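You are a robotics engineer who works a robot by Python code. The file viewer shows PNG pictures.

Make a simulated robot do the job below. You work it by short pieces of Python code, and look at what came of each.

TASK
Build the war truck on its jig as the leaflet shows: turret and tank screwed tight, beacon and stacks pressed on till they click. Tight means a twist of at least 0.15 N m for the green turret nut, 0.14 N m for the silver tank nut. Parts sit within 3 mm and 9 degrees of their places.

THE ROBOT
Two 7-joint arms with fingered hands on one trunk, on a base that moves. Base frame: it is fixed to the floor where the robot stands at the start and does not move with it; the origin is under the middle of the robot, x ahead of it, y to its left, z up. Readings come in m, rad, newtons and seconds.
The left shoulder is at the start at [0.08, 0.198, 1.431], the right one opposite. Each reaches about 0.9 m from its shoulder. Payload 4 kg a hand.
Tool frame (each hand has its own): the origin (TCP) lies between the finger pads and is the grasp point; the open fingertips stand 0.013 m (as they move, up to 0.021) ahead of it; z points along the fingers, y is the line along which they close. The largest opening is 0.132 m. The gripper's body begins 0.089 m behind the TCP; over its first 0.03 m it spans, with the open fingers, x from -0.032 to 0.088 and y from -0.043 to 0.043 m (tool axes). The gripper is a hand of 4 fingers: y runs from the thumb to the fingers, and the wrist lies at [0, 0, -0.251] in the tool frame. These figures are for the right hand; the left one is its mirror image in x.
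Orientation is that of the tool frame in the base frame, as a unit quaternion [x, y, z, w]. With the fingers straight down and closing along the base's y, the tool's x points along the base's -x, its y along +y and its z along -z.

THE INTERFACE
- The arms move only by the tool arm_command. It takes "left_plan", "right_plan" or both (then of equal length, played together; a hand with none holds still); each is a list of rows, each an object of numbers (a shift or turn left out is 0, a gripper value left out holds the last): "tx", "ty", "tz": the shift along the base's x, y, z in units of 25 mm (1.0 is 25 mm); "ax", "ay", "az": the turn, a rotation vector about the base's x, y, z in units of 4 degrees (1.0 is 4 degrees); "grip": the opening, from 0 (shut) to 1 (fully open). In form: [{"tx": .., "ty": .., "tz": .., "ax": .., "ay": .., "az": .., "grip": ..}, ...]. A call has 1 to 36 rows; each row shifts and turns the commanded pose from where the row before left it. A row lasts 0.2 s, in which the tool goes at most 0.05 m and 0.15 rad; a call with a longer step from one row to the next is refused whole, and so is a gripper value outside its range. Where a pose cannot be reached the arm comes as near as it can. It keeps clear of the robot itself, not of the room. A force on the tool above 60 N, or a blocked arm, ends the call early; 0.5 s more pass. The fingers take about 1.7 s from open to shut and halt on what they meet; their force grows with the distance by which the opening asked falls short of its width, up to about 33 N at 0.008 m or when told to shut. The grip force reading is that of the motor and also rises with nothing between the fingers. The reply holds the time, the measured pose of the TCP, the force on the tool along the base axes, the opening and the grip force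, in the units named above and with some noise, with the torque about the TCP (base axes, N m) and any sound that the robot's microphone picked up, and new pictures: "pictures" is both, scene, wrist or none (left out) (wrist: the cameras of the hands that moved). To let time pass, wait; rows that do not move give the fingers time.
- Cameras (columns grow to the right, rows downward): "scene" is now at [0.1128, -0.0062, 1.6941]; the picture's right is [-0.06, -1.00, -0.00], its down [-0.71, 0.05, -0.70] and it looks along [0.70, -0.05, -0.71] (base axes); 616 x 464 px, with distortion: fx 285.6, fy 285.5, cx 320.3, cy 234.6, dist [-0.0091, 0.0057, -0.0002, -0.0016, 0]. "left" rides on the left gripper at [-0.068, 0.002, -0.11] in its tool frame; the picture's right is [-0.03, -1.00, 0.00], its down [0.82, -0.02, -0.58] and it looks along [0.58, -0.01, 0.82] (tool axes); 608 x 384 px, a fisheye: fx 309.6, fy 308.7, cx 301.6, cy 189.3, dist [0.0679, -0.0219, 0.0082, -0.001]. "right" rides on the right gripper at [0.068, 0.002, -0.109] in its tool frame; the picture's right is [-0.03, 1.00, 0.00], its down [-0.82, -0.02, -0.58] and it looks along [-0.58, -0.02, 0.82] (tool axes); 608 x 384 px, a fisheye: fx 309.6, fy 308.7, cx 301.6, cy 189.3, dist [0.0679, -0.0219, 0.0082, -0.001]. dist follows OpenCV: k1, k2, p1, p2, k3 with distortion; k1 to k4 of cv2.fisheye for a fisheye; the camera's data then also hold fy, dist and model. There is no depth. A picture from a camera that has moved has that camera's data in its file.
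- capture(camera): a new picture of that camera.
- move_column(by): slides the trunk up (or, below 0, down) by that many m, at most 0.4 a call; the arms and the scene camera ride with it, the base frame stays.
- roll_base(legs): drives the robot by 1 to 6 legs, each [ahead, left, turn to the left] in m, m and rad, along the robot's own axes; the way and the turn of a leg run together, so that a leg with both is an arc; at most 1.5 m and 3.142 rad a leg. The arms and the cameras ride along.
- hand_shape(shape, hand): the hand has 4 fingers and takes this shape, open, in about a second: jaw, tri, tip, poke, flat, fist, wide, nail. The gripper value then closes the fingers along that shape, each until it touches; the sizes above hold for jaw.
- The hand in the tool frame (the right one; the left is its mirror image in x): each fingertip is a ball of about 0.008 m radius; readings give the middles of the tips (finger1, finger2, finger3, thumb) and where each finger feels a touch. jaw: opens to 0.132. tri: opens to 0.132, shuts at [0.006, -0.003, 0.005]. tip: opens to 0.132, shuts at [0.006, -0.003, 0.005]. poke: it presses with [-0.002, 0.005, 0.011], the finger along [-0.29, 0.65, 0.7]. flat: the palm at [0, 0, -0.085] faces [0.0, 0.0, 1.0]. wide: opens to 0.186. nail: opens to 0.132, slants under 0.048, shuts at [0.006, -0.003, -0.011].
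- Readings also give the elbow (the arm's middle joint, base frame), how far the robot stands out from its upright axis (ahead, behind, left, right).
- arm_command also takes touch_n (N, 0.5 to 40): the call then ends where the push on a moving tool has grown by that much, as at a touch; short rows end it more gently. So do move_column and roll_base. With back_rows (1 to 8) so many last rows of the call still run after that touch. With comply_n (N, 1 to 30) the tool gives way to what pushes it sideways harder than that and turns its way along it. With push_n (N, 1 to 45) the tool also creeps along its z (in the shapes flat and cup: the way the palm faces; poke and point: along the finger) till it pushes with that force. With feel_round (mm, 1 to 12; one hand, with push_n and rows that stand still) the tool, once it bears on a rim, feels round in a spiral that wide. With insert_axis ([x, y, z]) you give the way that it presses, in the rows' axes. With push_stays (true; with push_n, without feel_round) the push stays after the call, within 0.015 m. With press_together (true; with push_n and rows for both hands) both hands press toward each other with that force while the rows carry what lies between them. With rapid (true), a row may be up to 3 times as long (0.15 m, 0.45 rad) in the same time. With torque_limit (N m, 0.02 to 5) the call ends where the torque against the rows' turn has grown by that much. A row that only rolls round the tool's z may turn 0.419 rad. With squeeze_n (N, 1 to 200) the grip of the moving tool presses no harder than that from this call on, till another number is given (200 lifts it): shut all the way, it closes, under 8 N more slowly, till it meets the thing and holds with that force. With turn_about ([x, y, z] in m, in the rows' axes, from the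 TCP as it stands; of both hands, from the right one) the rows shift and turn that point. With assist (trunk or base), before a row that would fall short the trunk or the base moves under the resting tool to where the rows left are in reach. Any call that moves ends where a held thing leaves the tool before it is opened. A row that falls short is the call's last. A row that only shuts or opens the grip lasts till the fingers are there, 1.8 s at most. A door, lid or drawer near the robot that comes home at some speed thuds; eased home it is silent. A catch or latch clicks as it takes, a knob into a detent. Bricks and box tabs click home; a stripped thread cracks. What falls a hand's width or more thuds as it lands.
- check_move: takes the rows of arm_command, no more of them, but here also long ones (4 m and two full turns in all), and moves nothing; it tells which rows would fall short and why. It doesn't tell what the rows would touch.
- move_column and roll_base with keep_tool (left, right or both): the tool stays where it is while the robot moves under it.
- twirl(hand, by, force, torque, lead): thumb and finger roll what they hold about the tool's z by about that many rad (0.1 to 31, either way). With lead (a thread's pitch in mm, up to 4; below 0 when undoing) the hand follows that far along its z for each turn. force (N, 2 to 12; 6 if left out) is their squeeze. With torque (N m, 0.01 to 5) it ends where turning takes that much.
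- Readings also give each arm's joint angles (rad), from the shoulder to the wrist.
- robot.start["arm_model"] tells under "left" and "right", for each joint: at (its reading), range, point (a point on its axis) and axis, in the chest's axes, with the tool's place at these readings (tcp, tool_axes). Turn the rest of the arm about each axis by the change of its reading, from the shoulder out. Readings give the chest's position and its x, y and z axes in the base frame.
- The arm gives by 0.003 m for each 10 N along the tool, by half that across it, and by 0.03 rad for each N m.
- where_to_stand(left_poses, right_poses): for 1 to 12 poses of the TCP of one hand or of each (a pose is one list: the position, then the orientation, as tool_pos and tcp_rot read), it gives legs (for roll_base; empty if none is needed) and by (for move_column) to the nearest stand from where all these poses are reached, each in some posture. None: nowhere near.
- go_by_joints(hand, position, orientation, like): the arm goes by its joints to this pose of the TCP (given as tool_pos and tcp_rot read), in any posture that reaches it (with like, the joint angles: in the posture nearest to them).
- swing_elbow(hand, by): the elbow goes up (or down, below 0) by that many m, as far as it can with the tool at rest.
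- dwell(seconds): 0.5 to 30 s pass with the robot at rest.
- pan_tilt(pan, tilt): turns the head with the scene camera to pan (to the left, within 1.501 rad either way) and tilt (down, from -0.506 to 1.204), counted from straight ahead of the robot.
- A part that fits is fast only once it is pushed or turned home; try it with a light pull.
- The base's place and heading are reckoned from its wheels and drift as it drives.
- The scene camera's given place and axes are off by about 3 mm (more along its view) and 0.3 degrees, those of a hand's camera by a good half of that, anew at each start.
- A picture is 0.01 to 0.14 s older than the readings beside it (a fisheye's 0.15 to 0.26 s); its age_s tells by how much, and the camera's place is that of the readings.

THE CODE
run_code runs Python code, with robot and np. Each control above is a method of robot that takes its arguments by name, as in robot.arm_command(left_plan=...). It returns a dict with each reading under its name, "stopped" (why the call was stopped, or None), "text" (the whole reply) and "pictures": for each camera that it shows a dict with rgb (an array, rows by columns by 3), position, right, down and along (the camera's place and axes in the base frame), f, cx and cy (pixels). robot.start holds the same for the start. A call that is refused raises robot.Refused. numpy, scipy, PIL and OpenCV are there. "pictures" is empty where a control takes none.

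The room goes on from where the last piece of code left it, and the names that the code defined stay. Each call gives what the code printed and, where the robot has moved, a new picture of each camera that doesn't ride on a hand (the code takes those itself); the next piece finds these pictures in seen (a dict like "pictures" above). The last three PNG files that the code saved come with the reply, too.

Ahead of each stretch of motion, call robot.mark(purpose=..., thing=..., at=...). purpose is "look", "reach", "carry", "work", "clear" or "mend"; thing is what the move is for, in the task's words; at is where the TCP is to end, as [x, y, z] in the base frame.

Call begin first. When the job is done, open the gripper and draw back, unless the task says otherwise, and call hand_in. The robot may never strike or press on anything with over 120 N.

Request:
begin()

```text
The code runs in /workdir/runs/start0.
time: 0.0
left_tool_pos: [0.3884, 0.0136, 1.0594]
left_tcp_rot: [0.0, 1.0, 0.0, 0.0]
left_wrist_force: [0.0, 0.0, 0.1]
left_moment: [-0.01, 0.01, 0.01]
left_gripper_width: 0.1317
left_grip_force: 0.1
left_shape: jaw
left_fingertips: [[-0.0189, 0.0744, 0.0054], [0.0179, 0.0744, 0.0047], [0.0175, -0.0732, 0.005], [-0.0179, -0.0737, 0.0055]]
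left_joint angles: [-0.539, -0.529, 1.422, 1.136, 1.948, 2.751, -2.225]
left_elbow: [0.139, 0.1636, 1.2095]
right_tool_pos: [0.3439, -0.3059, 1.0192]
right_tcp_rot: [-0.001, 1.0, 0.0, 0.0]
right_wrist_force: [0.2, 0.2, -0.5]
right_moment: [0.01, -0.01, 0.02]
right_gripper_width: 0.1317
right_grip_force: 0.0
right_shape: jaw
right_fingertips: [[0.0181, 0.0734, 0.0042], [-0.0182, 0.0739, 0.0049], [-0.0179, -0.0736, 0.0039], [0.0184, -0.0741, 0.0041]]
right_joint angles: [0.387, -0.749, 1.206, 1.559, 1.148, -2.702, -0.81]
right_elbow: [0.0712, -0.196, 1.174]
trunk travel left (down, up): [-0.84, 0.0]
robot x, y, heading: [0.0014, 0.005, -0.004]
stands out: [0.483, 0.275, 0.319, 0.388]
chest position: [0.0017, -0.0004, 1.4302]
chest axes: [[1.0, 0.0, -0.0011], [0.0, 1.0, 0.0005], [0.0011, -0.0005, 1.0]]
head pan, tilt: [-0.065, 0.789]
at 0 s; pictures: scene
```

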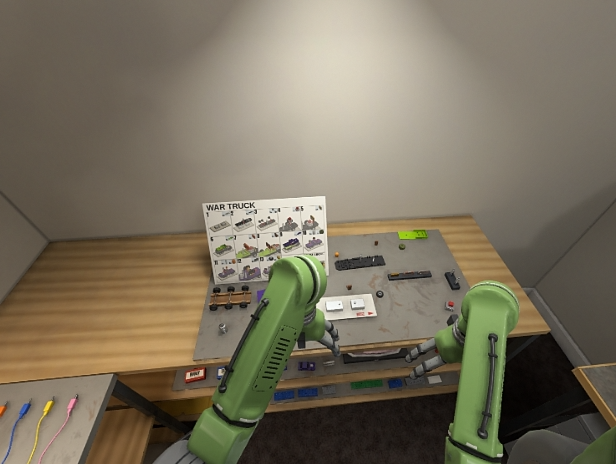

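```python
from PIL import Image
import cv2, json
print(robot.start.keys())
def save(p,name,scale=1,crop=None):
    im=Image.fromarray(p['rgb'].astype(np.uint8))
    if crop: im=im.crop(crop)
    if scale!=1: im=im.resize((int(im.width*scale),int(im.height*scale)),Image.LANCZOS)
    im.save(name)
r=robot.capture(camera='scene')
print(r.keys()); 
ps=r['pictures']['scene']
print({k:v for k,v in ps.items() if k!='rgb'})
save(ps,'s.png',4,(180,180,500,400))
for c in ['left','right']:
    r=robot.capture(camera=c)
    p=r['pictures'][c]
    print({k:v for k,v in p.items() if k!='rgb'})
    save(p,c+'.png',2)
print(robot.start['arm_model'])
```

```text
dict_keys(['stopped', 'text', 'time', 'left_tool_pos', 'left_tcp_rot', 'left_wrist_force', 'left_moment', 'left_gripper_width', 'left_grip_force', 'left_shape', 'left_fingertips', 'left_joint angles', 'left_elbow', 'right_tool_pos', 'right_tcp_rot', 'right_wrist_force', 'right_moment', 'right_gripper_width', 'right_grip_force', 'right_shape', 'right_fingertips', 'right_joint angles', 'right_elbow', 'trunk travel left (down, up)', 'robot x, y, heading', 'stands out', 'chest position', 'chest axes', 'head pan, tilt', 'pictures', 'arm_model'])
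dict_keys(['stopped', 'text', 'taken', 'pictures'])
{'position': array([ 0.1128, -0.0062,  1.6941]), 'right': array([-6.480e-02, -9.979e-01, -5.000e-04]), 'down': array([-0.7089,  0.0464, -0.7038]), 'along': array([ 0.7023, -0.0453, -0.7104]), 'f': 285.6, 'cx': 320.3, 'cy': 234.6, 'fy': 285.5, 'dist': array([-0.0091,  0.0057, -0.0002, -0.0016,  0.    ]), 'model': 'radial', 'age_s': 0.027}
{'position': array([0.4588, 0.0139, 1.1691]), 'right': array([ 2.490e-02, -9.997e-01,  6.000e-04]), 'down': array([-0.8162, -0.0199,  0.5775]), 'along': array([-0.5773, -0.0149, -0.8164]), 'f': 309.6, 'cx': 301.6, 'cy': 189.3, 'fy': 308.7, 'dist': array([ 0.0679, -0.0219,  0.0082, -0.001 ]), 'model': 'fisheye', 'age_s': 0.204}
{'position': array([ 0.2743, -0.3042,  1.1292]), 'right': array([ 2.550e-02,  9.997e-01, -4.000e-04]), 'down': array([ 0.8161, -0.0207,  0.5776]), 'along': array([ 0.5774, -0.0151, -0.8163]), 'f': 309.6, 'cx': 301.6, 'cy': 189.3, 'fy': 308.7, 'dist': array([ 0.0679, -0.0219,  0.0082, -0.001 ]), 'model': 'fisheye', 'age_s': 0.206}
{'left': {'at': [-0.53931, -0.52883, 1.42209, 1.13656, 1.94796, 2.75064, -2.22512], 'range': [[-1.8675, 1.8675], [-1.15192, 2.16421], [-0.45379, 1.65806], [0.03491, 2.56563], [-2.86234, 2.86234], [-2.86234, 2.86234], [-3.00197, 3.00197]], 'point': [[0.0783, 0.1983, 0.1002], [0.0784, 0.1983, 0.0001], [0.0059, 0.2417, -0.145], [0.1376, 0.1629, -0.222], [0.2264, 0.1097, -0.2109], [0.3859, 0.0143, -0.1187], [0.386, 0.0142, -0.1887]], 'axis': [[-0.0011, 0.0005, 1.0], [-0.5136, -0.858, -0.0001], [-0.5136, -0.858, -0.0001], [-0.5136, -0.858, -0.0001], [-0.7687, 0.4601, -0.4443], [-0.5276, 0.6875, 0.499], [-0.0011, 0.0008, 1.0]], 'slides': [False, False, False, False, False, False, False], 'tcp': [0.3862, 0.0141, -0.37], 'tool_axes': [[-1.0, -0.0001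, -0.0011], [-0.0001, 1.0, -0.0008], [0.0011, -0.0008, -1.0]]}, 'right': {'at': [0.38799, -0.7491, 1.20602, 1.55788, 1.14895, -2.7009, -0.80966], 'range': [[-1.8675, 1.8675], [-1.15192, 2.16421], [-0.45379, 1.65806], [0.03491, 2.56563], [-2.86234, 2.86234], [-2.86234, 2.86234], [-3.00197, 3.00197]], 'point': [[0.0783, -0.1967, 0.1004], [0.0784, -0.1968, 0.0003], [-0.0273, -0.1536, -0.1228], [0.0713, -0.1939, -0.2575], [0.1673, -0.2331, -0.248], [0.3406, -0.304, -0.1586], [0.3408, -0.3041, -0.2286]], 'axis': [[0.0011, -0.0005, -1.0], [-0.3784, -0.9257, 0.0001], [-0.3784, -0.9257, 0.0001], [-0.3784, -0.9257, 0.0001], [0.8355, -0.3415, 0.4306], [0.5986, -0.6277, -0.4976], [0.0024, -0.0018, -1.0]], 'slides': [False, False, False, False, False, False, False], 'tcp': [0.3412, -0.3044, -0.41], 'tool_axes': [[-1.0, -0.0003, -0.0023], [-0.0003, 1.0, -0.0018], [0.0024, -0.0018, -1.0]]}}
at 0 s; pictures: s.png, left.png, right.png
```

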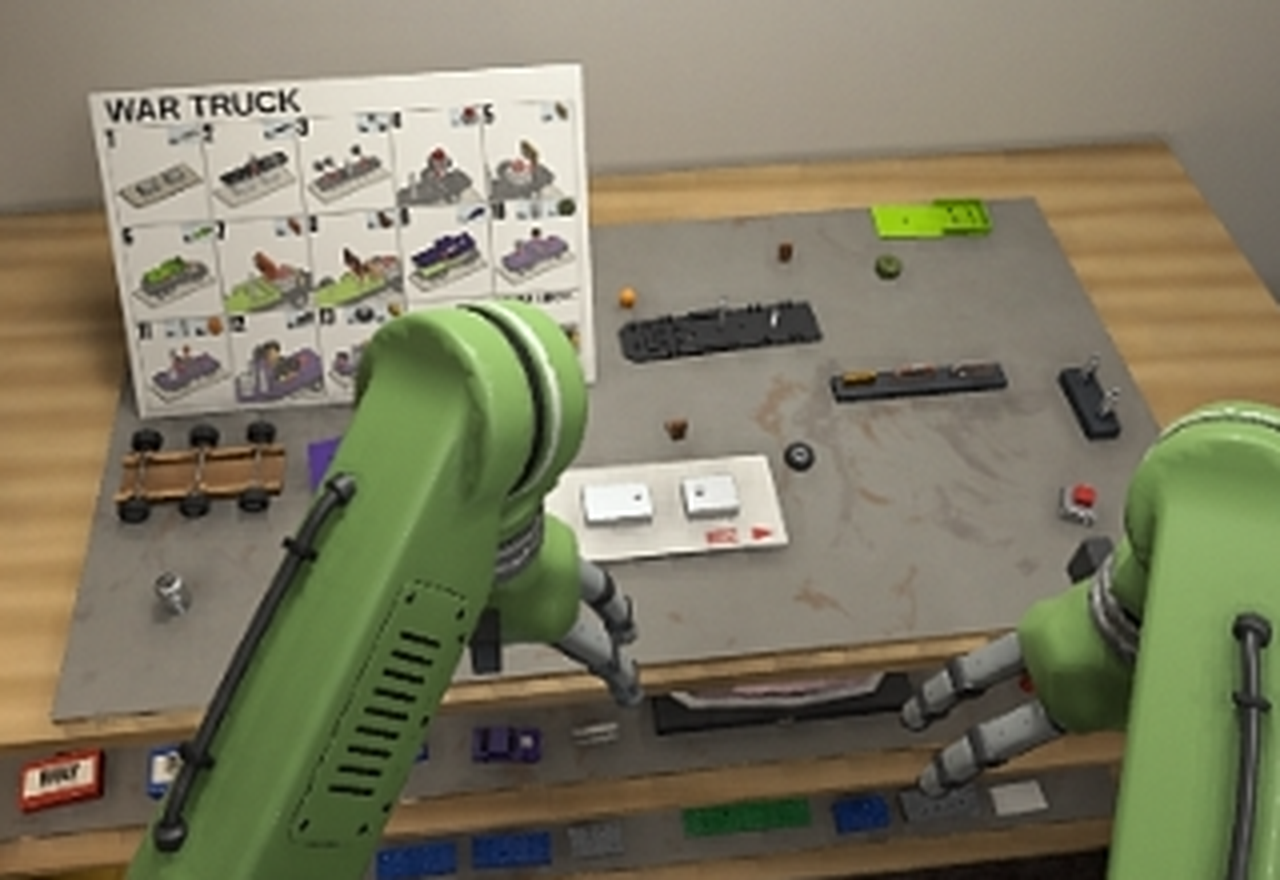

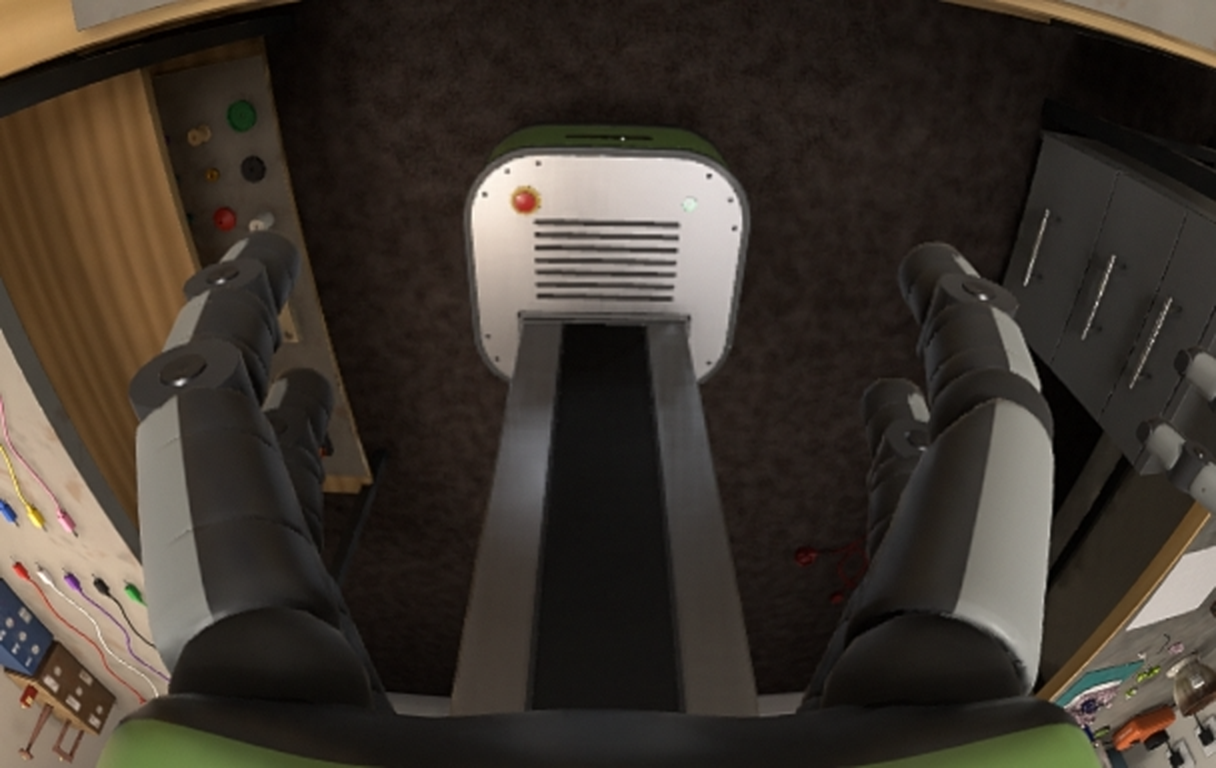

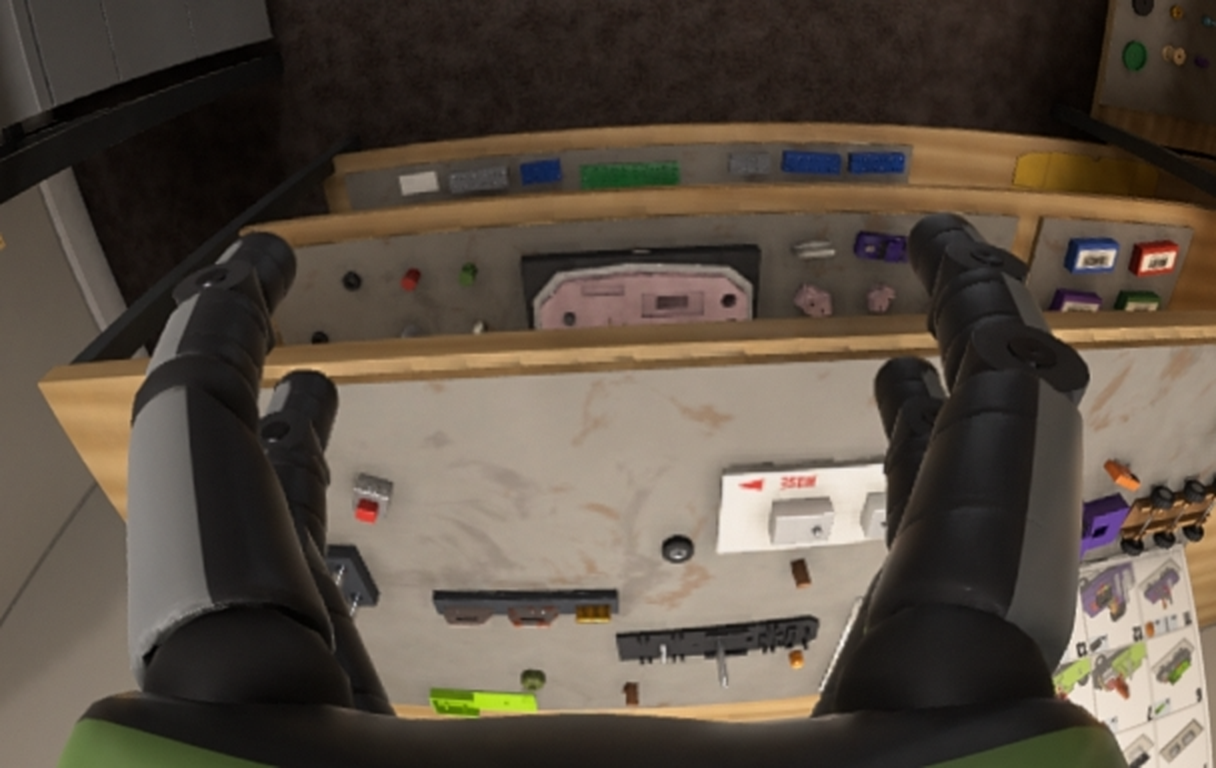

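```python
from scipy.spatial.transform import Rotation as Rot
def Kmat(p): return np.array([[p['f'],0,p['cx']],[0,p.get('fy',p['f']),p['cy']],[0,0,1.]])
def camR(p): return np.array([p['right'],p['down'],p['along']]).T
def ray(p,u,v):
    pt=np.array([[[u,v]]],float)
    if p.get('model')=='fisheye':
        n=cv2.fisheye.undistortPoints(pt,Kmat(p),np.array(p['dist'],float).reshape(4,1))[0,0]
    else:
        n=cv2.undistortPoints(pt,Kmat(p),np.array(p['dist'],float))[0,0]
    d=camR(p)@np.array([n[0],n[1],1.]); return d/np.linalg.norm(d)
def proj(p,X):
    X=np.atleast_2d(np.array(X,float))
    c=(X-p['position'])@camR(p)
    if p.get('model')=='fisheye':
        r=np.hypot(c[:,0],c[:,1]); th=np.arctan2(r,c[:,2]); k=p['dist']
        td=th*(1+k[0]*th**2+k[1]*th**4+k[2]*th**6+k[3]*th**8)
        s=td/np.maximum(r,1e-12)
        return np.stack([p['f']*c[:,0]*s+p['cx'],p['fy']*c[:,1]*s+p['cy']],1)
    else:
        x=c[:,0]/c[:,2];y=c[:,1]/c[:,2];k=p['dist'];r2=x*x+y*y
        rad=1+k[0]*r2+k[1]*r2**2+k[4]*r2**3
        xd=x*rad+2*k[2]*x*y+k[3]*(r2+2*x*x); yd=y*rad+k[2]*(r2+2*y*y)+2*k[3]*x*y
        return np.stack([p['f']*xd+p['cx'],p['fy']*yd+p['cy']],1)
def onz(p,u,v,z):
    d=ray(p,u,v); t=(z-p['position'][2])/d[2]; return p['position']+t*d
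def tri(obs):
    A=np.zeros((3,3));b=np.zeros(3)
    for p,u,v in obs:
        d=ray(p,u,v);M=np.eye(3)-np.outer(d,d);A+=M;b+=M@p['position']
    X=np.linalg.solve(A,b)
    res=[np.linalg.norm(np.cross(X-p['position'],ray(p,u,v))) for p,u,v in obs]
    return X,np.round(res,4)
def cap(c,n=1):
    ps=[robot.capture(camera=c)['pictures'][c] for i in range(n)]
    p=dict(ps[-1]); 
    if n>1:
        p['rgb']=np.mean([q['rgb'].astype(float) for q in ps],0)
        p['position']=np.mean([q['position'] for q in ps],0)
    return p
np.set_printoptions(precision=4,suppress=True,linewidth=160)
S0=cap('scene',8);R0=cap('right',8)
for n,a,b in [('wheel',(180+799/4,180+456/4),(678/2,548/2)),('jigcorner_near',(180+788/4,180+545/4),(722/2,469/2)),('jigcorner_far',(180+767/4,180+455/4),(718/2,552/2)),('nut',(180+888/4,180+266/4),(533/2,679/2)),('beacon',(180+627/4,180+297/4),(796/2,659/2))]:
    print(n,tri([(S0,a[0]-.5,a[1]-.5),(R0,b[0]-.5,b[1]-.5)]))
save(S0,'s.png',8,(195,190,340,290))
save(S0,'s2.png',8,(320,220,480,330))
```

```text
wheel (array([ 0.6732, -0.2556,  0.8076]), array([0.0017, 0.0017]))
jigcorner_near (array([ 0.586 , -0.2279,  0.8068]), array([0.0019, 0.0019]))
jigcorner_far (array([ 0.6702, -0.2243,  0.8163]), array([0.0021, 0.0021]))
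nut (array([ 0.8992, -0.3985,  0.8071]), array([0.0012, 0.0012]))
beacon (array([ 0.8692, -0.1184,  0.8112]), array([0.0025, 0.0025]))
at 0 s; pictures: s.png, s2.png
```

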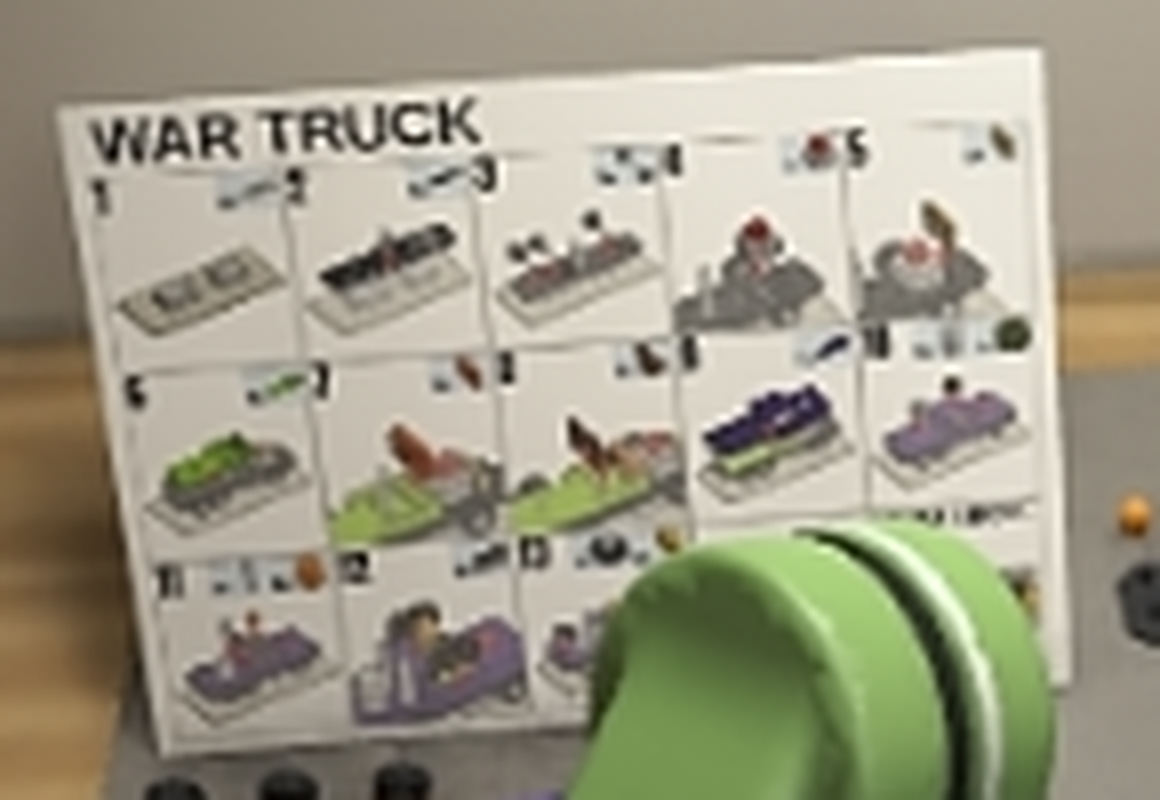

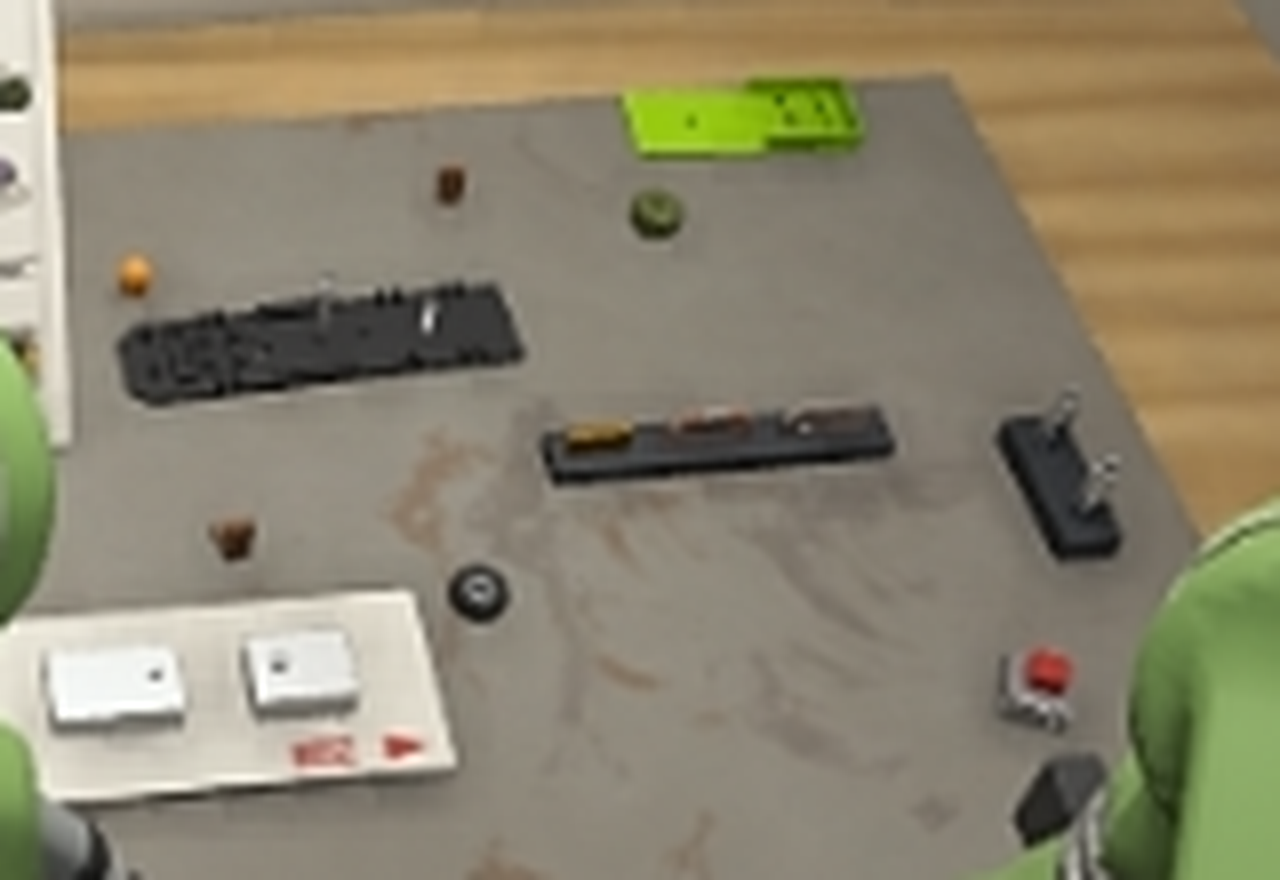

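```python
def s4(u,v): return (180+u/4-.5,180+v/4-.5)
def r2(u,v): return (u/2-.5,v/2-.5)
for n,a,b in [('greenbrick',s4(746,816),r2(629,174)),('white',s4(1019,796),r2(419,182)),('purplecar',s4(508,744),r2(881,246)),('bluebrick',s4(861,812),r2(541,171))]:
    print(n,tri([(S0,*a),(R0,*b)]))
for n,a in [('mat_nl',s4(53,719)),('mat_fr',s4(1033,197)),('table_nr',(550,332)),('table_edge_mid',s4(760,664)),('leaf_bl',s4(139,417)),('leaf_br',s4(596,382)),('wheels',s4(200,470)),('tank',s4(171,595)),('engine',s4(1080,505)),('stackrack',s4(1090,405)),('rack',s4(920,382)),('chassis',s4(720,330)),('green',s4(930,218)),('jig',s4(665,505)),('table_fl',(50,241))]:
    print(n,onz(S0,*a,0.803))
L0=cap('left',4)
save(S0,'s.png',2)
print('base front', onz(L0,304,64,0.25),onz(L0,304,64,0.0))
```

```text
greenbrick (array([ 0.5758, -0.271 ,  0.121 ]), array([0.005, 0.005]))
white (array([ 0.5658, -0.6178,  0.1488]), array([0.0064, 0.0064]))
purplecar (array([0.5585, 0.0227, 0.4669]), array([0.0049, 0.0049]))
bluebrick (array([ 0.5624, -0.414 ,  0.1414]), array([0.007, 0.007]))
mat_nl [0.4815 0.362  0.803 ]
mat_fr [ 0.9961 -0.5925  0.803 ]
table_nr [ 0.4929 -0.7904  0.803 ]
table_edge_mid [ 0.4885 -0.1871  0.803 ]
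leaf_bl [0.7604 0.3508 0.803 ]
leaf_br [ 0.7729 -0.0804  0.803 ]
wheels [0.6984 0.2846 0.803 ]
tank [0.5784 0.2896 0.803 ]
engine [ 0.6108 -0.4958  0.803 ]
stackrack [ 0.7149 -0.5463  0.803 ]
rack [ 0.7522 -0.3924  0.803 ]
chassis [ 0.8289 -0.21    0.803 ]
green [ 0.971  -0.4669  0.803 ]
jig [ 0.6354 -0.1298  0.803 ]
table_fl [1.0305 1.0978 0.803 ]
base front [0.2594 0.0013 0.25  ] [ 0.2051 -0.0021  0.    ]
at 0 s; pictures: s.png
```

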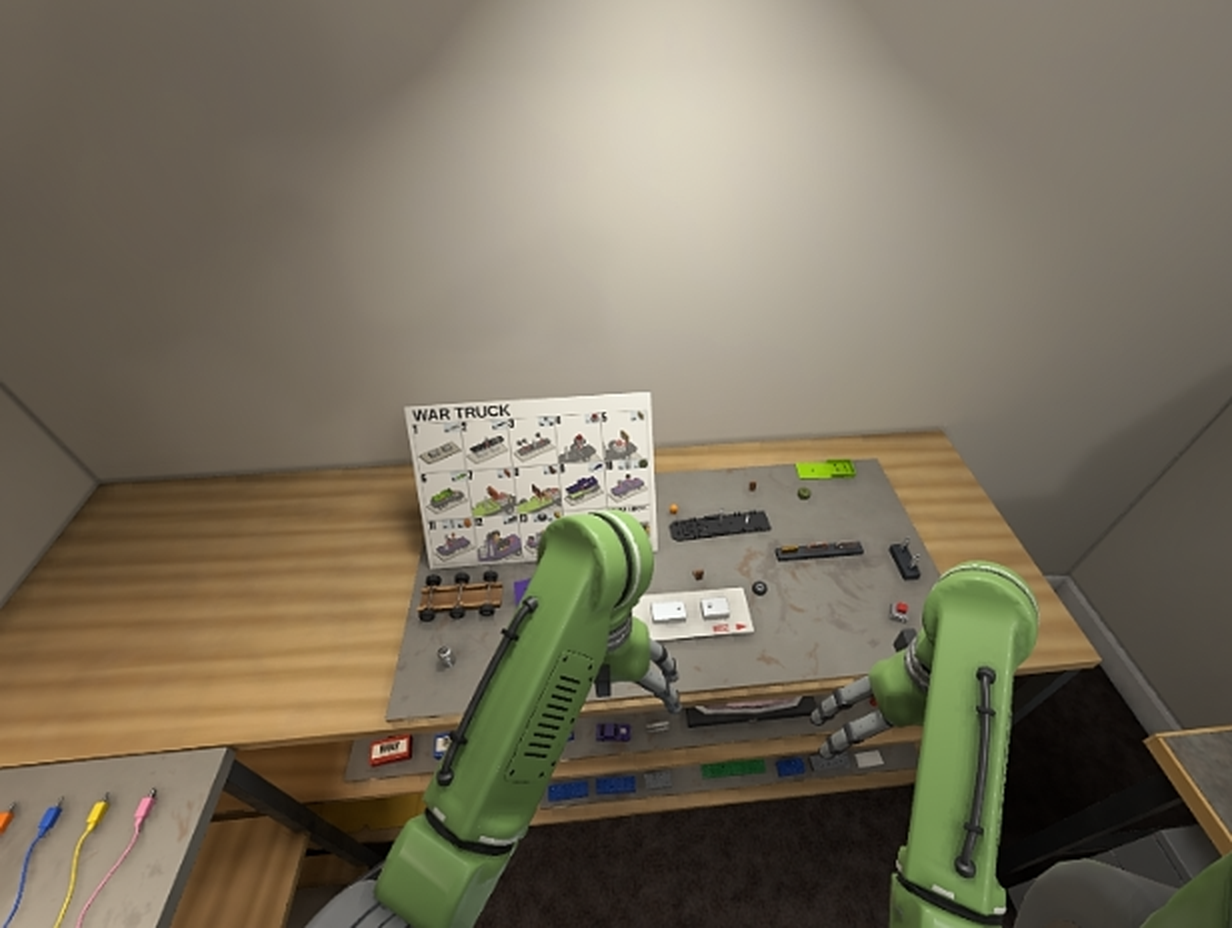

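```python
for n,a,z in [('low',r2(640,126),0.12),('low',r2(640,126),0.09),('mid',r2(640,190),0.455),('mid',r2(640,190),0.43),('top',r2(640,340),0.77),('top',r2(640,352),0.80)]:
    print(n,onz(R0,*a,z))
for n,a,z in [('low',(360,402),0.12),('low',(360,402),0.09),('sideL',(116,374),0.8),('sideR',(573,369),0.8)]:
    print(n,onz(S0,*a,z))
AM=robot.start['arm_model']
def fk(h,q,full=False):
    m=AM[h]; R=np.eye(3); t=np.zeros(3); pts=[];axs=[]
    for i in range(7):
        a=np.array(m['axis'][i]);a=a/np.linalg.norm(a);p=np.array(m['point'][i])
        pts.append(R@p+t);axs.append(R@a)
        Ri=Rot.from_rotvec(a*(q[i]-m['at'][i])).as_matrix()
        t=R@(p-Ri@p)+t; R=R@Ri
    P=R@np.array(m['tcp'])+t; Rt=R@np.array(m['tool_axes']).T
    if full: return P,Rt,np.array(pts),np.array(axs)
    return P,Rt
from scipy.optimize import least_squares
def ik(h,P,R,chest,q0=None,w=0.002):
    m=AM[h];rg=np.array(m['range']);q0=np.array(m['at'] if q0 is None else q0)
    q0=np.clip(q0,rg[:,0]+.011,rg[:,1]-.011)
    def f(q):
        p,r=fk(h,q); return np.r_[p+chest-P,0.2*Rot.from_matrix(r@R.T).as_rotvec(),w*(q-q0)]
    s=least_squares(f,q0,bounds=(rg[:,0]+.01,rg[:,1]-.01))
    e=f(s.x); return s.x,np.linalg.norm(e[:3]),np.linalg.norm(e[3:6])/0.2
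def Rdown(yaw,tilt=0,taxis=(0,-1,0)):
    return Rot.from_rotvec(np.array(taxis,float)*np.radians(tilt)).as_matrix()@Rot.from_euler('z',yaw,degrees=True).as_matrix()@np.diag([-1.,1,-1])
def quat(R): return Rot.from_matrix(R).as_quat()
for cz in [1.43,1.33,1.25,1.15,1.08]:
    out=[]
    for x in [0.35,0.45,0.55,0.65,0.7,0.75,0.8]:
        q,e,er=ik('right',np.array([x,-0.3,0.815]),Rdown(0),np.array([0,0,cz]),w=1e-4); out.append((round(e,3),round(er,2)))
    print(cz,[tuple(map(float,o)) for o in out])
print(robot.where_to_stand(right_poses=[[0.97,-0.467,0.815,0,1,0,0]]))
print(robot.where_to_stand(right_poses=[[0.83,-0.21,0.815,0,1,0,0],[0.635,-0.13,0.9,0,1,0,0]],left_poses=[[0.70,0.285,0.815,0,1,0,0],[0.635,-0.13,0.9,0,1,0,0]]))
```

```text
low [ 0.4897 -0.2526  0.12  ]
low [ 0.4961 -0.2511  0.09  ]
mid [ 0.4914 -0.2699  0.455 ]
mid [ 0.4995 -0.2686  0.43  ]
top [ 0.4959 -0.2856  0.77  ]
top [ 0.4863 -0.2871  0.8   ]
low [ 0.4994 -0.227   0.12  ]
low [ 0.5067 -0.2312  0.09  ]
sideL [0.4536 0.5799 0.8   ]
sideR [ 0.3769 -0.7883  0.8   ]
1.43 [(0.0, 0.0), (0.0, 0.0), (0.0, 0.0), (0.019, 0.09), (0.042, 0.19), (0.068, 0.28), (0.096, 0.37)]
1.33 [(0.0, 0.0), (0.0, 0.0), (0.0, 0.0), (0.0, 0.0), (0.016, 0.09), (0.038, 0.2), (0.063, 0.3)]
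1.25 [(0.0, 0.0), (0.0, 0.0), (0.0, 0.0), (0.0, 0.0), (0.004, 0.02), (0.024, 0.14), (0.046, 0.25)]
1.15 [(0.003, 0.02), (0.0, 0.0), (0.0, 0.0), (0.0, 0.0), (0.0, 0.0), (0.015, 0.09), (0.035, 0.21)]
1.08 [(0.023, 0.18), (0.022, 0.12), (0.0, 0.0), (0.0, 0.0), (0.0, 0.0), (0.013, 0.08), (0.033, 0.2)]
{'stopped': None, 'text': 'legs: None\nby: None', 'legs': None, 'by': None, 'pictures': {}}
{'stopped': None, 'text': 'legs: [[0.15, -0.075, 0.0], [0.0, 0.0, 0.262]]\nby: -0.2', 'legs': [[0.15, -0.075, 0.0], [0.0, 0.0, 0.262]], 'by': -0.2, 'pictures': {}}
at 0 s; pictures: scene
```

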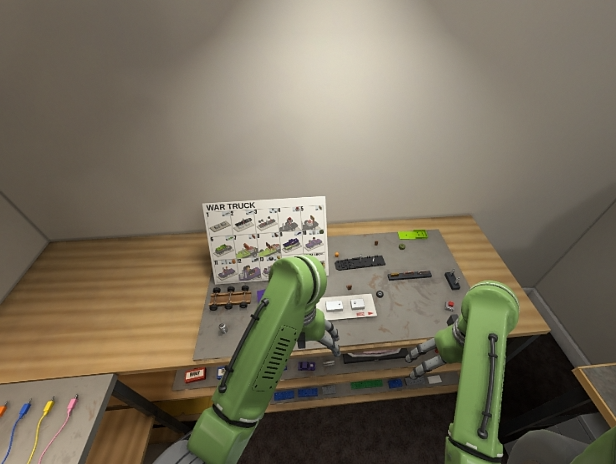

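```python
im=np.clip((L0['rgb']/255.)**0.6*255,0,255).astype(np.uint8)
Image.fromarray(im).crop((210,40,400,220)).resize((190*6,180*6),Image.LANCZOS).save('b.png')
for h in [0.15,0.2,0.25,0.3,0.35]:
    print(h,[onz(L0,u,v,h)[:2] for u,v in [(304,74),(304,62),(233,110),(374,110),(250,190),(355,190),(248,80),(360,80)]])
for (u,v),y in [((202.3,202.8),0.351),((325,195.6),-0.0804)]:
    d=ray(S0,u,v);t=(y-S0['position'][1])/d[1];print(S0['position']+t*d)
```

```text
0.15 [array([ 0.2038, -0.001 ]), array([0.2444, 0.0001]), array([0.0735, 0.244 ]), array([ 0.0861, -0.2502]), array([-0.2705,  0.2051]), array([-0.26  , -0.2221]), array([0.1816, 0.1852]), array([ 0.1914, -0.1886])]
0.2 [array([ 0.2163, -0.0003]), array([0.2549, 0.0008]), array([0.0924, 0.2327]), array([ 0.1044, -0.2372]), array([-0.2347,  0.1957]), array([-0.2247, -0.2105]), array([0.1952, 0.1768]), array([ 0.2045, -0.1787])]
0.25 [array([0.2288, 0.0004]), array([0.2654, 0.0015]), array([0.1113, 0.2214]), array([ 0.1227, -0.2243]), array([-0.1989,  0.1863]), array([-0.1895, -0.199 ]), array([0.2088, 0.1684]), array([ 0.2176, -0.1687])]
0.3 [array([0.2414, 0.0012]), array([0.2759, 0.0021]), array([0.1302, 0.2102]), array([ 0.141 , -0.2113]), array([-0.1631,  0.1769]), array([-0.1542, -0.1874]), array([0.2224, 0.16  ]), array([ 0.2308, -0.1588])]
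0.35 [array([0.2539, 0.0019]), array([0.2865, 0.0028]), array([0.1491, 0.1989]), array([ 0.1593, -0.1983]), array([-0.1273,  0.1675]), array([-0.1189, -0.1758]), array([0.236 , 0.1516]), array([ 0.2439, -0.1489])]
[0.911  0.351  1.0699]
[ 0.9824 -0.0804  1.0248]
at 0 s; pictures: b.png
```

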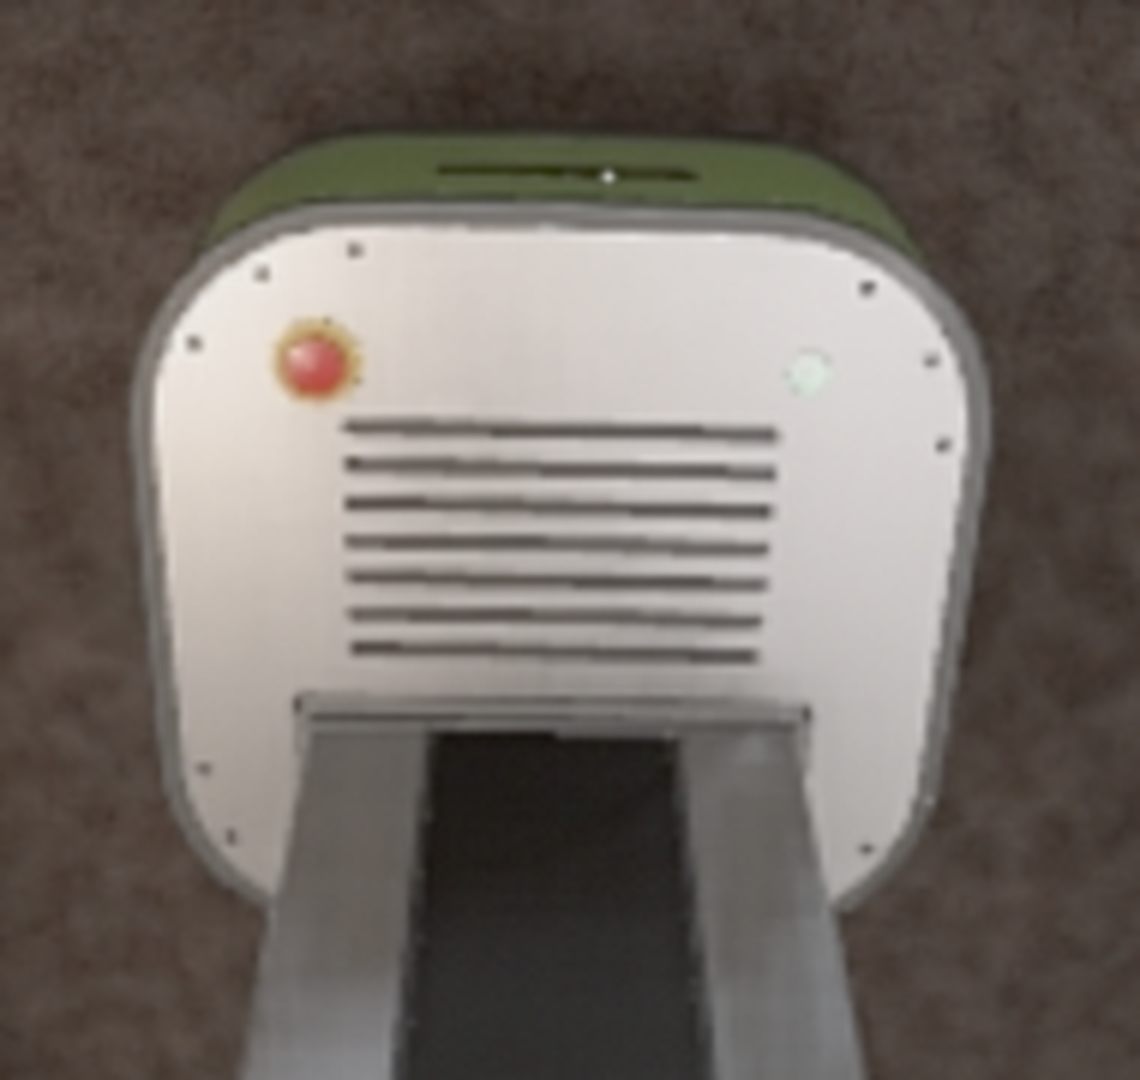

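```python
def best_ik(h,P,R,chest,seeds=None):
    best=None
    for q0 in (seeds or [None]):
        s=ik(h,P,R,chest,q0,w=1e-4)
        if best is None or s[1]+0.2*s[2]<best[1]+0.2*best[2]: best=s
    return best
rs=[0.2,0.25,0.3,0.35,0.4,0.45,0.5,0.55,0.6,0.62,0.64,0.66]
print('     ',rs)
for dz in [-0.55,-0.5,-0.45,-0.4,-0.35,-0.3,-0.25,-0.2,-0.15]:
    row=[]
    for r_ in rs:
        q,e,er=best_ik('right',np.array([0.078+r_,-0.197,dz]),Rdown(0),np.zeros(3))
        row.append('%4.1f'%np.degrees(er+e/0.25))
    print(dz,' '.join(row))
```

```text
[0.2, 0.25, 0.3, 0.35, 0.4, 0.45, 0.5, 0.55, 0.6, 0.62, 0.64, 0.66]
-0.55  0.0  0.0  0.0  0.0  0.0  0.0  0.0  0.0  5.7 10.1 14.6 19.1
-0.5  0.0  0.0  0.0  0.0  0.0  0.0  0.0  0.0  0.5  5.0  9.5 14.0
-0.45  0.0  0.0  0.0  0.0  0.0  0.0  0.0  0.0  0.0  0.9  5.4 10.0
-0.4  0.0  0.0  0.0  0.0  0.0  0.0  0.0  0.0  0.0  0.0  2.3  6.8
-0.35  4.3  0.0  0.0  0.0  0.0  0.0  0.0  0.0  0.0  0.0  0.1  4.6
-0.3 15.2  8.7  8.9  7.4  2.0  0.0  0.0  0.0  0.0  0.0  0.0  3.3
-0.25 25.5 19.5 18.8 18.0 13.3  1.8  0.0  0.0  0.0  0.0  0.0  2.9
-0.2 35.3 29.8 28.5 28.1 24.0  8.3  0.0  0.0  0.0  0.0  0.0  3.3
-0.15 44.8 39.3 38.1 37.8 33.9 13.3  5.4  0.0  0.0  0.0  0.1  4.7
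at 0 s; pictures: none, as the robot has not moved
```

```python
ST={'r':robot.start}
def upd(r):
    ST['r']=r; return r
def brief(r,hs=('left','right')):
    print('t',r.get('time'),'stopped:',r.get('stopped'))
    for h in hs:
        R=Rot.from_quat(r[h+'_tcp_rot']).as_matrix()
        yaw=np.degrees(np.arctan2(-R[0,1],R[1,1]))
        print(h,'pos',np.array(r[h+'_tool_pos']),'yaw %.1f'%yaw,'z',R[:,2].round(3),'F',r[h+'_wrist_force'],'M',r[h+'_moment'],'w',r[h+'_gripper_width'],'gf',r[h+'_grip_force'],'q',r[h+'_joint angles'])
th=np.radians(18)+0.004
V=np.array([[np.sin(th)/th,-(1-np.cos(th))/th],[(1-np.cos(th))/th,np.sin(th)/th]])
leg=np.linalg.solve(V,np.array([0.203,-0.19]))
print(leg)
robot.mark(purpose='reach',thing='the kit on the table',at=[0.57,-0.06,1.06])
r=upd(robot.roll_base(legs=[[float(leg[0]),float(leg[1]),float(th)]]))
print(r['text'])
r=upd(robot.pan_tilt(pan=-0.28,tilt=1.0))
print(r['text'])
```

```text
[ 0.1711 -0.2207]
time: 3.2
left_tool_pos: [0.5654, -0.0465, 1.0591]
left_tcp_rot: [-0.159, 0.987, 0.002, -0.002]
left_wrist_force: [-0.1, -0.6, -0.1]
left_moment: [-0.03, -0.01, -0.02]
left_gripper_width: 0.1317
left_grip_force: 0.1
left_shape: jaw
left_fingertips: [[-0.0189, 0.0744, 0.0054], [0.0179, 0.0744, 0.0047], [0.0175, -0.0732, 0.005], [-0.0179, -0.0737, 0.0055]]
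left_joint angles: [-0.539, -0.527, 1.424, 1.133, 1.948, 2.751, -2.225]
left_elbow: [0.281, 0.0168, 1.2082]
right_tool_pos: [0.6222, -0.3652, 1.02]
right_tcp_rot: [-0.16, 0.987, 0.001, 0.0]
right_wrist_force: [0.0, -0.8, -1.0]
right_moment: [0.03, 0.02, -0.04]
right_gripper_width: 0.1317
right_grip_force: 0.1
right_shape: jaw
right_fingertips: [[0.0181, 0.0734, 0.0042], [-0.0182, 0.0739, 0.0049], [-0.0179, -0.0736, 0.0039], [0.0184, -0.0741, 0.0041]]
right_joint angles: [0.389, -0.731, 1.178, 1.578, 1.18, -2.737, -0.778]
right_elbow: [0.3287, -0.344, 1.1689]
trunk travel left (down, up): [-0.84, 0.0]
robot x, y, heading: [0.1977, -0.1813, 0.314]
stands out: [0.485, 0.275, 0.318, 0.389]
chest position: [0.203, -0.1818, 1.4306]
chest axes: [[0.9492, 0.3146, -0.002], [-0.3146, 0.9492, 0.0016], [0.0024, -0.0008, 1.0]]
head pan, tilt: [-0.065, 0.789]
time: 4.3
left_tool_pos: [0.5632, -0.0469, 1.0598]
left_tcp_rot: [-0.16, 0.987, 0.001, -0.001]
left_wrist_force: [-0.4, -0.8, 0.2]
left_moment: [0.01, 0.04, -0.01]
left_gripper_width: 0.1317
left_grip_force: 0.0
left_shape: jaw
left_fingertips: [[-0.0189, 0.0744, 0.0054], [0.0179, 0.0744, 0.0047], [0.0175, -0.0732, 0.005], [-0.0179, -0.0737, 0.0055]]
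left_joint angles: [-0.539, -0.527, 1.422, 1.133, 1.948, 2.751, -2.225]
left_elbow: [0.281, 0.0168, 1.2082]
right_tool_pos: [0.6212, -0.3634, 1.0197]
right_tcp_rot: [-0.16, 0.987, 0.0, 0.0]
right_wrist_force: [-0.2, -0.4, -0.5]
right_moment: [-0.01, 0.01, 0.0]
right_gripper_width: 0.1317
right_grip_force: 0.1
right_shape: jaw
right_fingertips: [[0.0181, 0.0734, 0.0042], [-0.0182, 0.0739, 0.0049], [-0.0179, -0.0736, 0.0039], [0.0184, -0.0741, 0.0041]]
right_joint angles: [0.387, -0.73, 1.178, 1.578, 1.18, -2.735, -0.778]
right_elbow: [0.3287, -0.344, 1.1689]
trunk travel left (down, up): [-0.84, 0.0]
robot x, y, heading: [0.1975, -0.1811, 0.314]
stands out: [0.484, 0.275, 0.319, 0.388]
chest position: [0.2006, -0.1826, 1.4303]
chest axes: [[0.9492, 0.3147, -0.0011], [-0.3147, 0.9492, 0.0005], [0.0012, -0.0001, 1.0]]
head pan, tilt: [-0.281, 1.0]
at 4 s; pictures: scene
```

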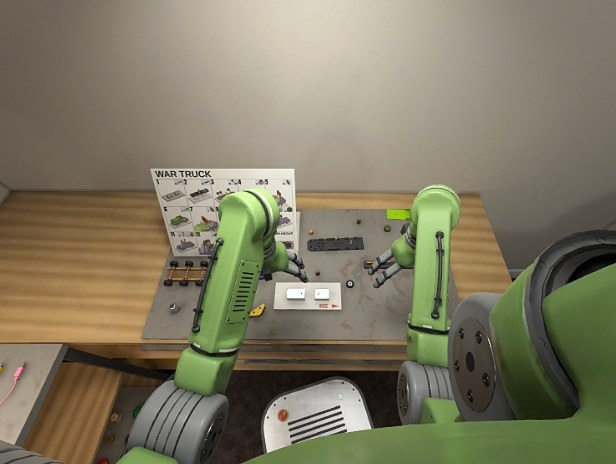

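```python
S1=cap('scene',6);R1=cap('right',6);L1=cap('left',6)
save(R1,'r.png',2);save(L1,'l.png',2)
save(S1,'s.png',4,(140,160,460,350))
from scipy.spatial.transform import Slerp
def pose(h,r=None):
    r=r or ST['r']; return np.array(r[h+'_tool_pos']),Rot.from_quat(r[h+'_tcp_rot']).as_matrix()
for a,b in [((202.3,202.8),(150.5,168.5)),((325,195.6),(295,168.3))]:
    print(tri([(S0,*a),(S1,*b)]))
```

```text
(array([0.8723, 0.3335, 1.0992]), array([0.0009, 0.0009]))
(array([ 0.8982, -0.0733,  1.0894]), array([0.0002, 0.0002]))
at 4 s; pictures: r.png, l.png, s.png
```

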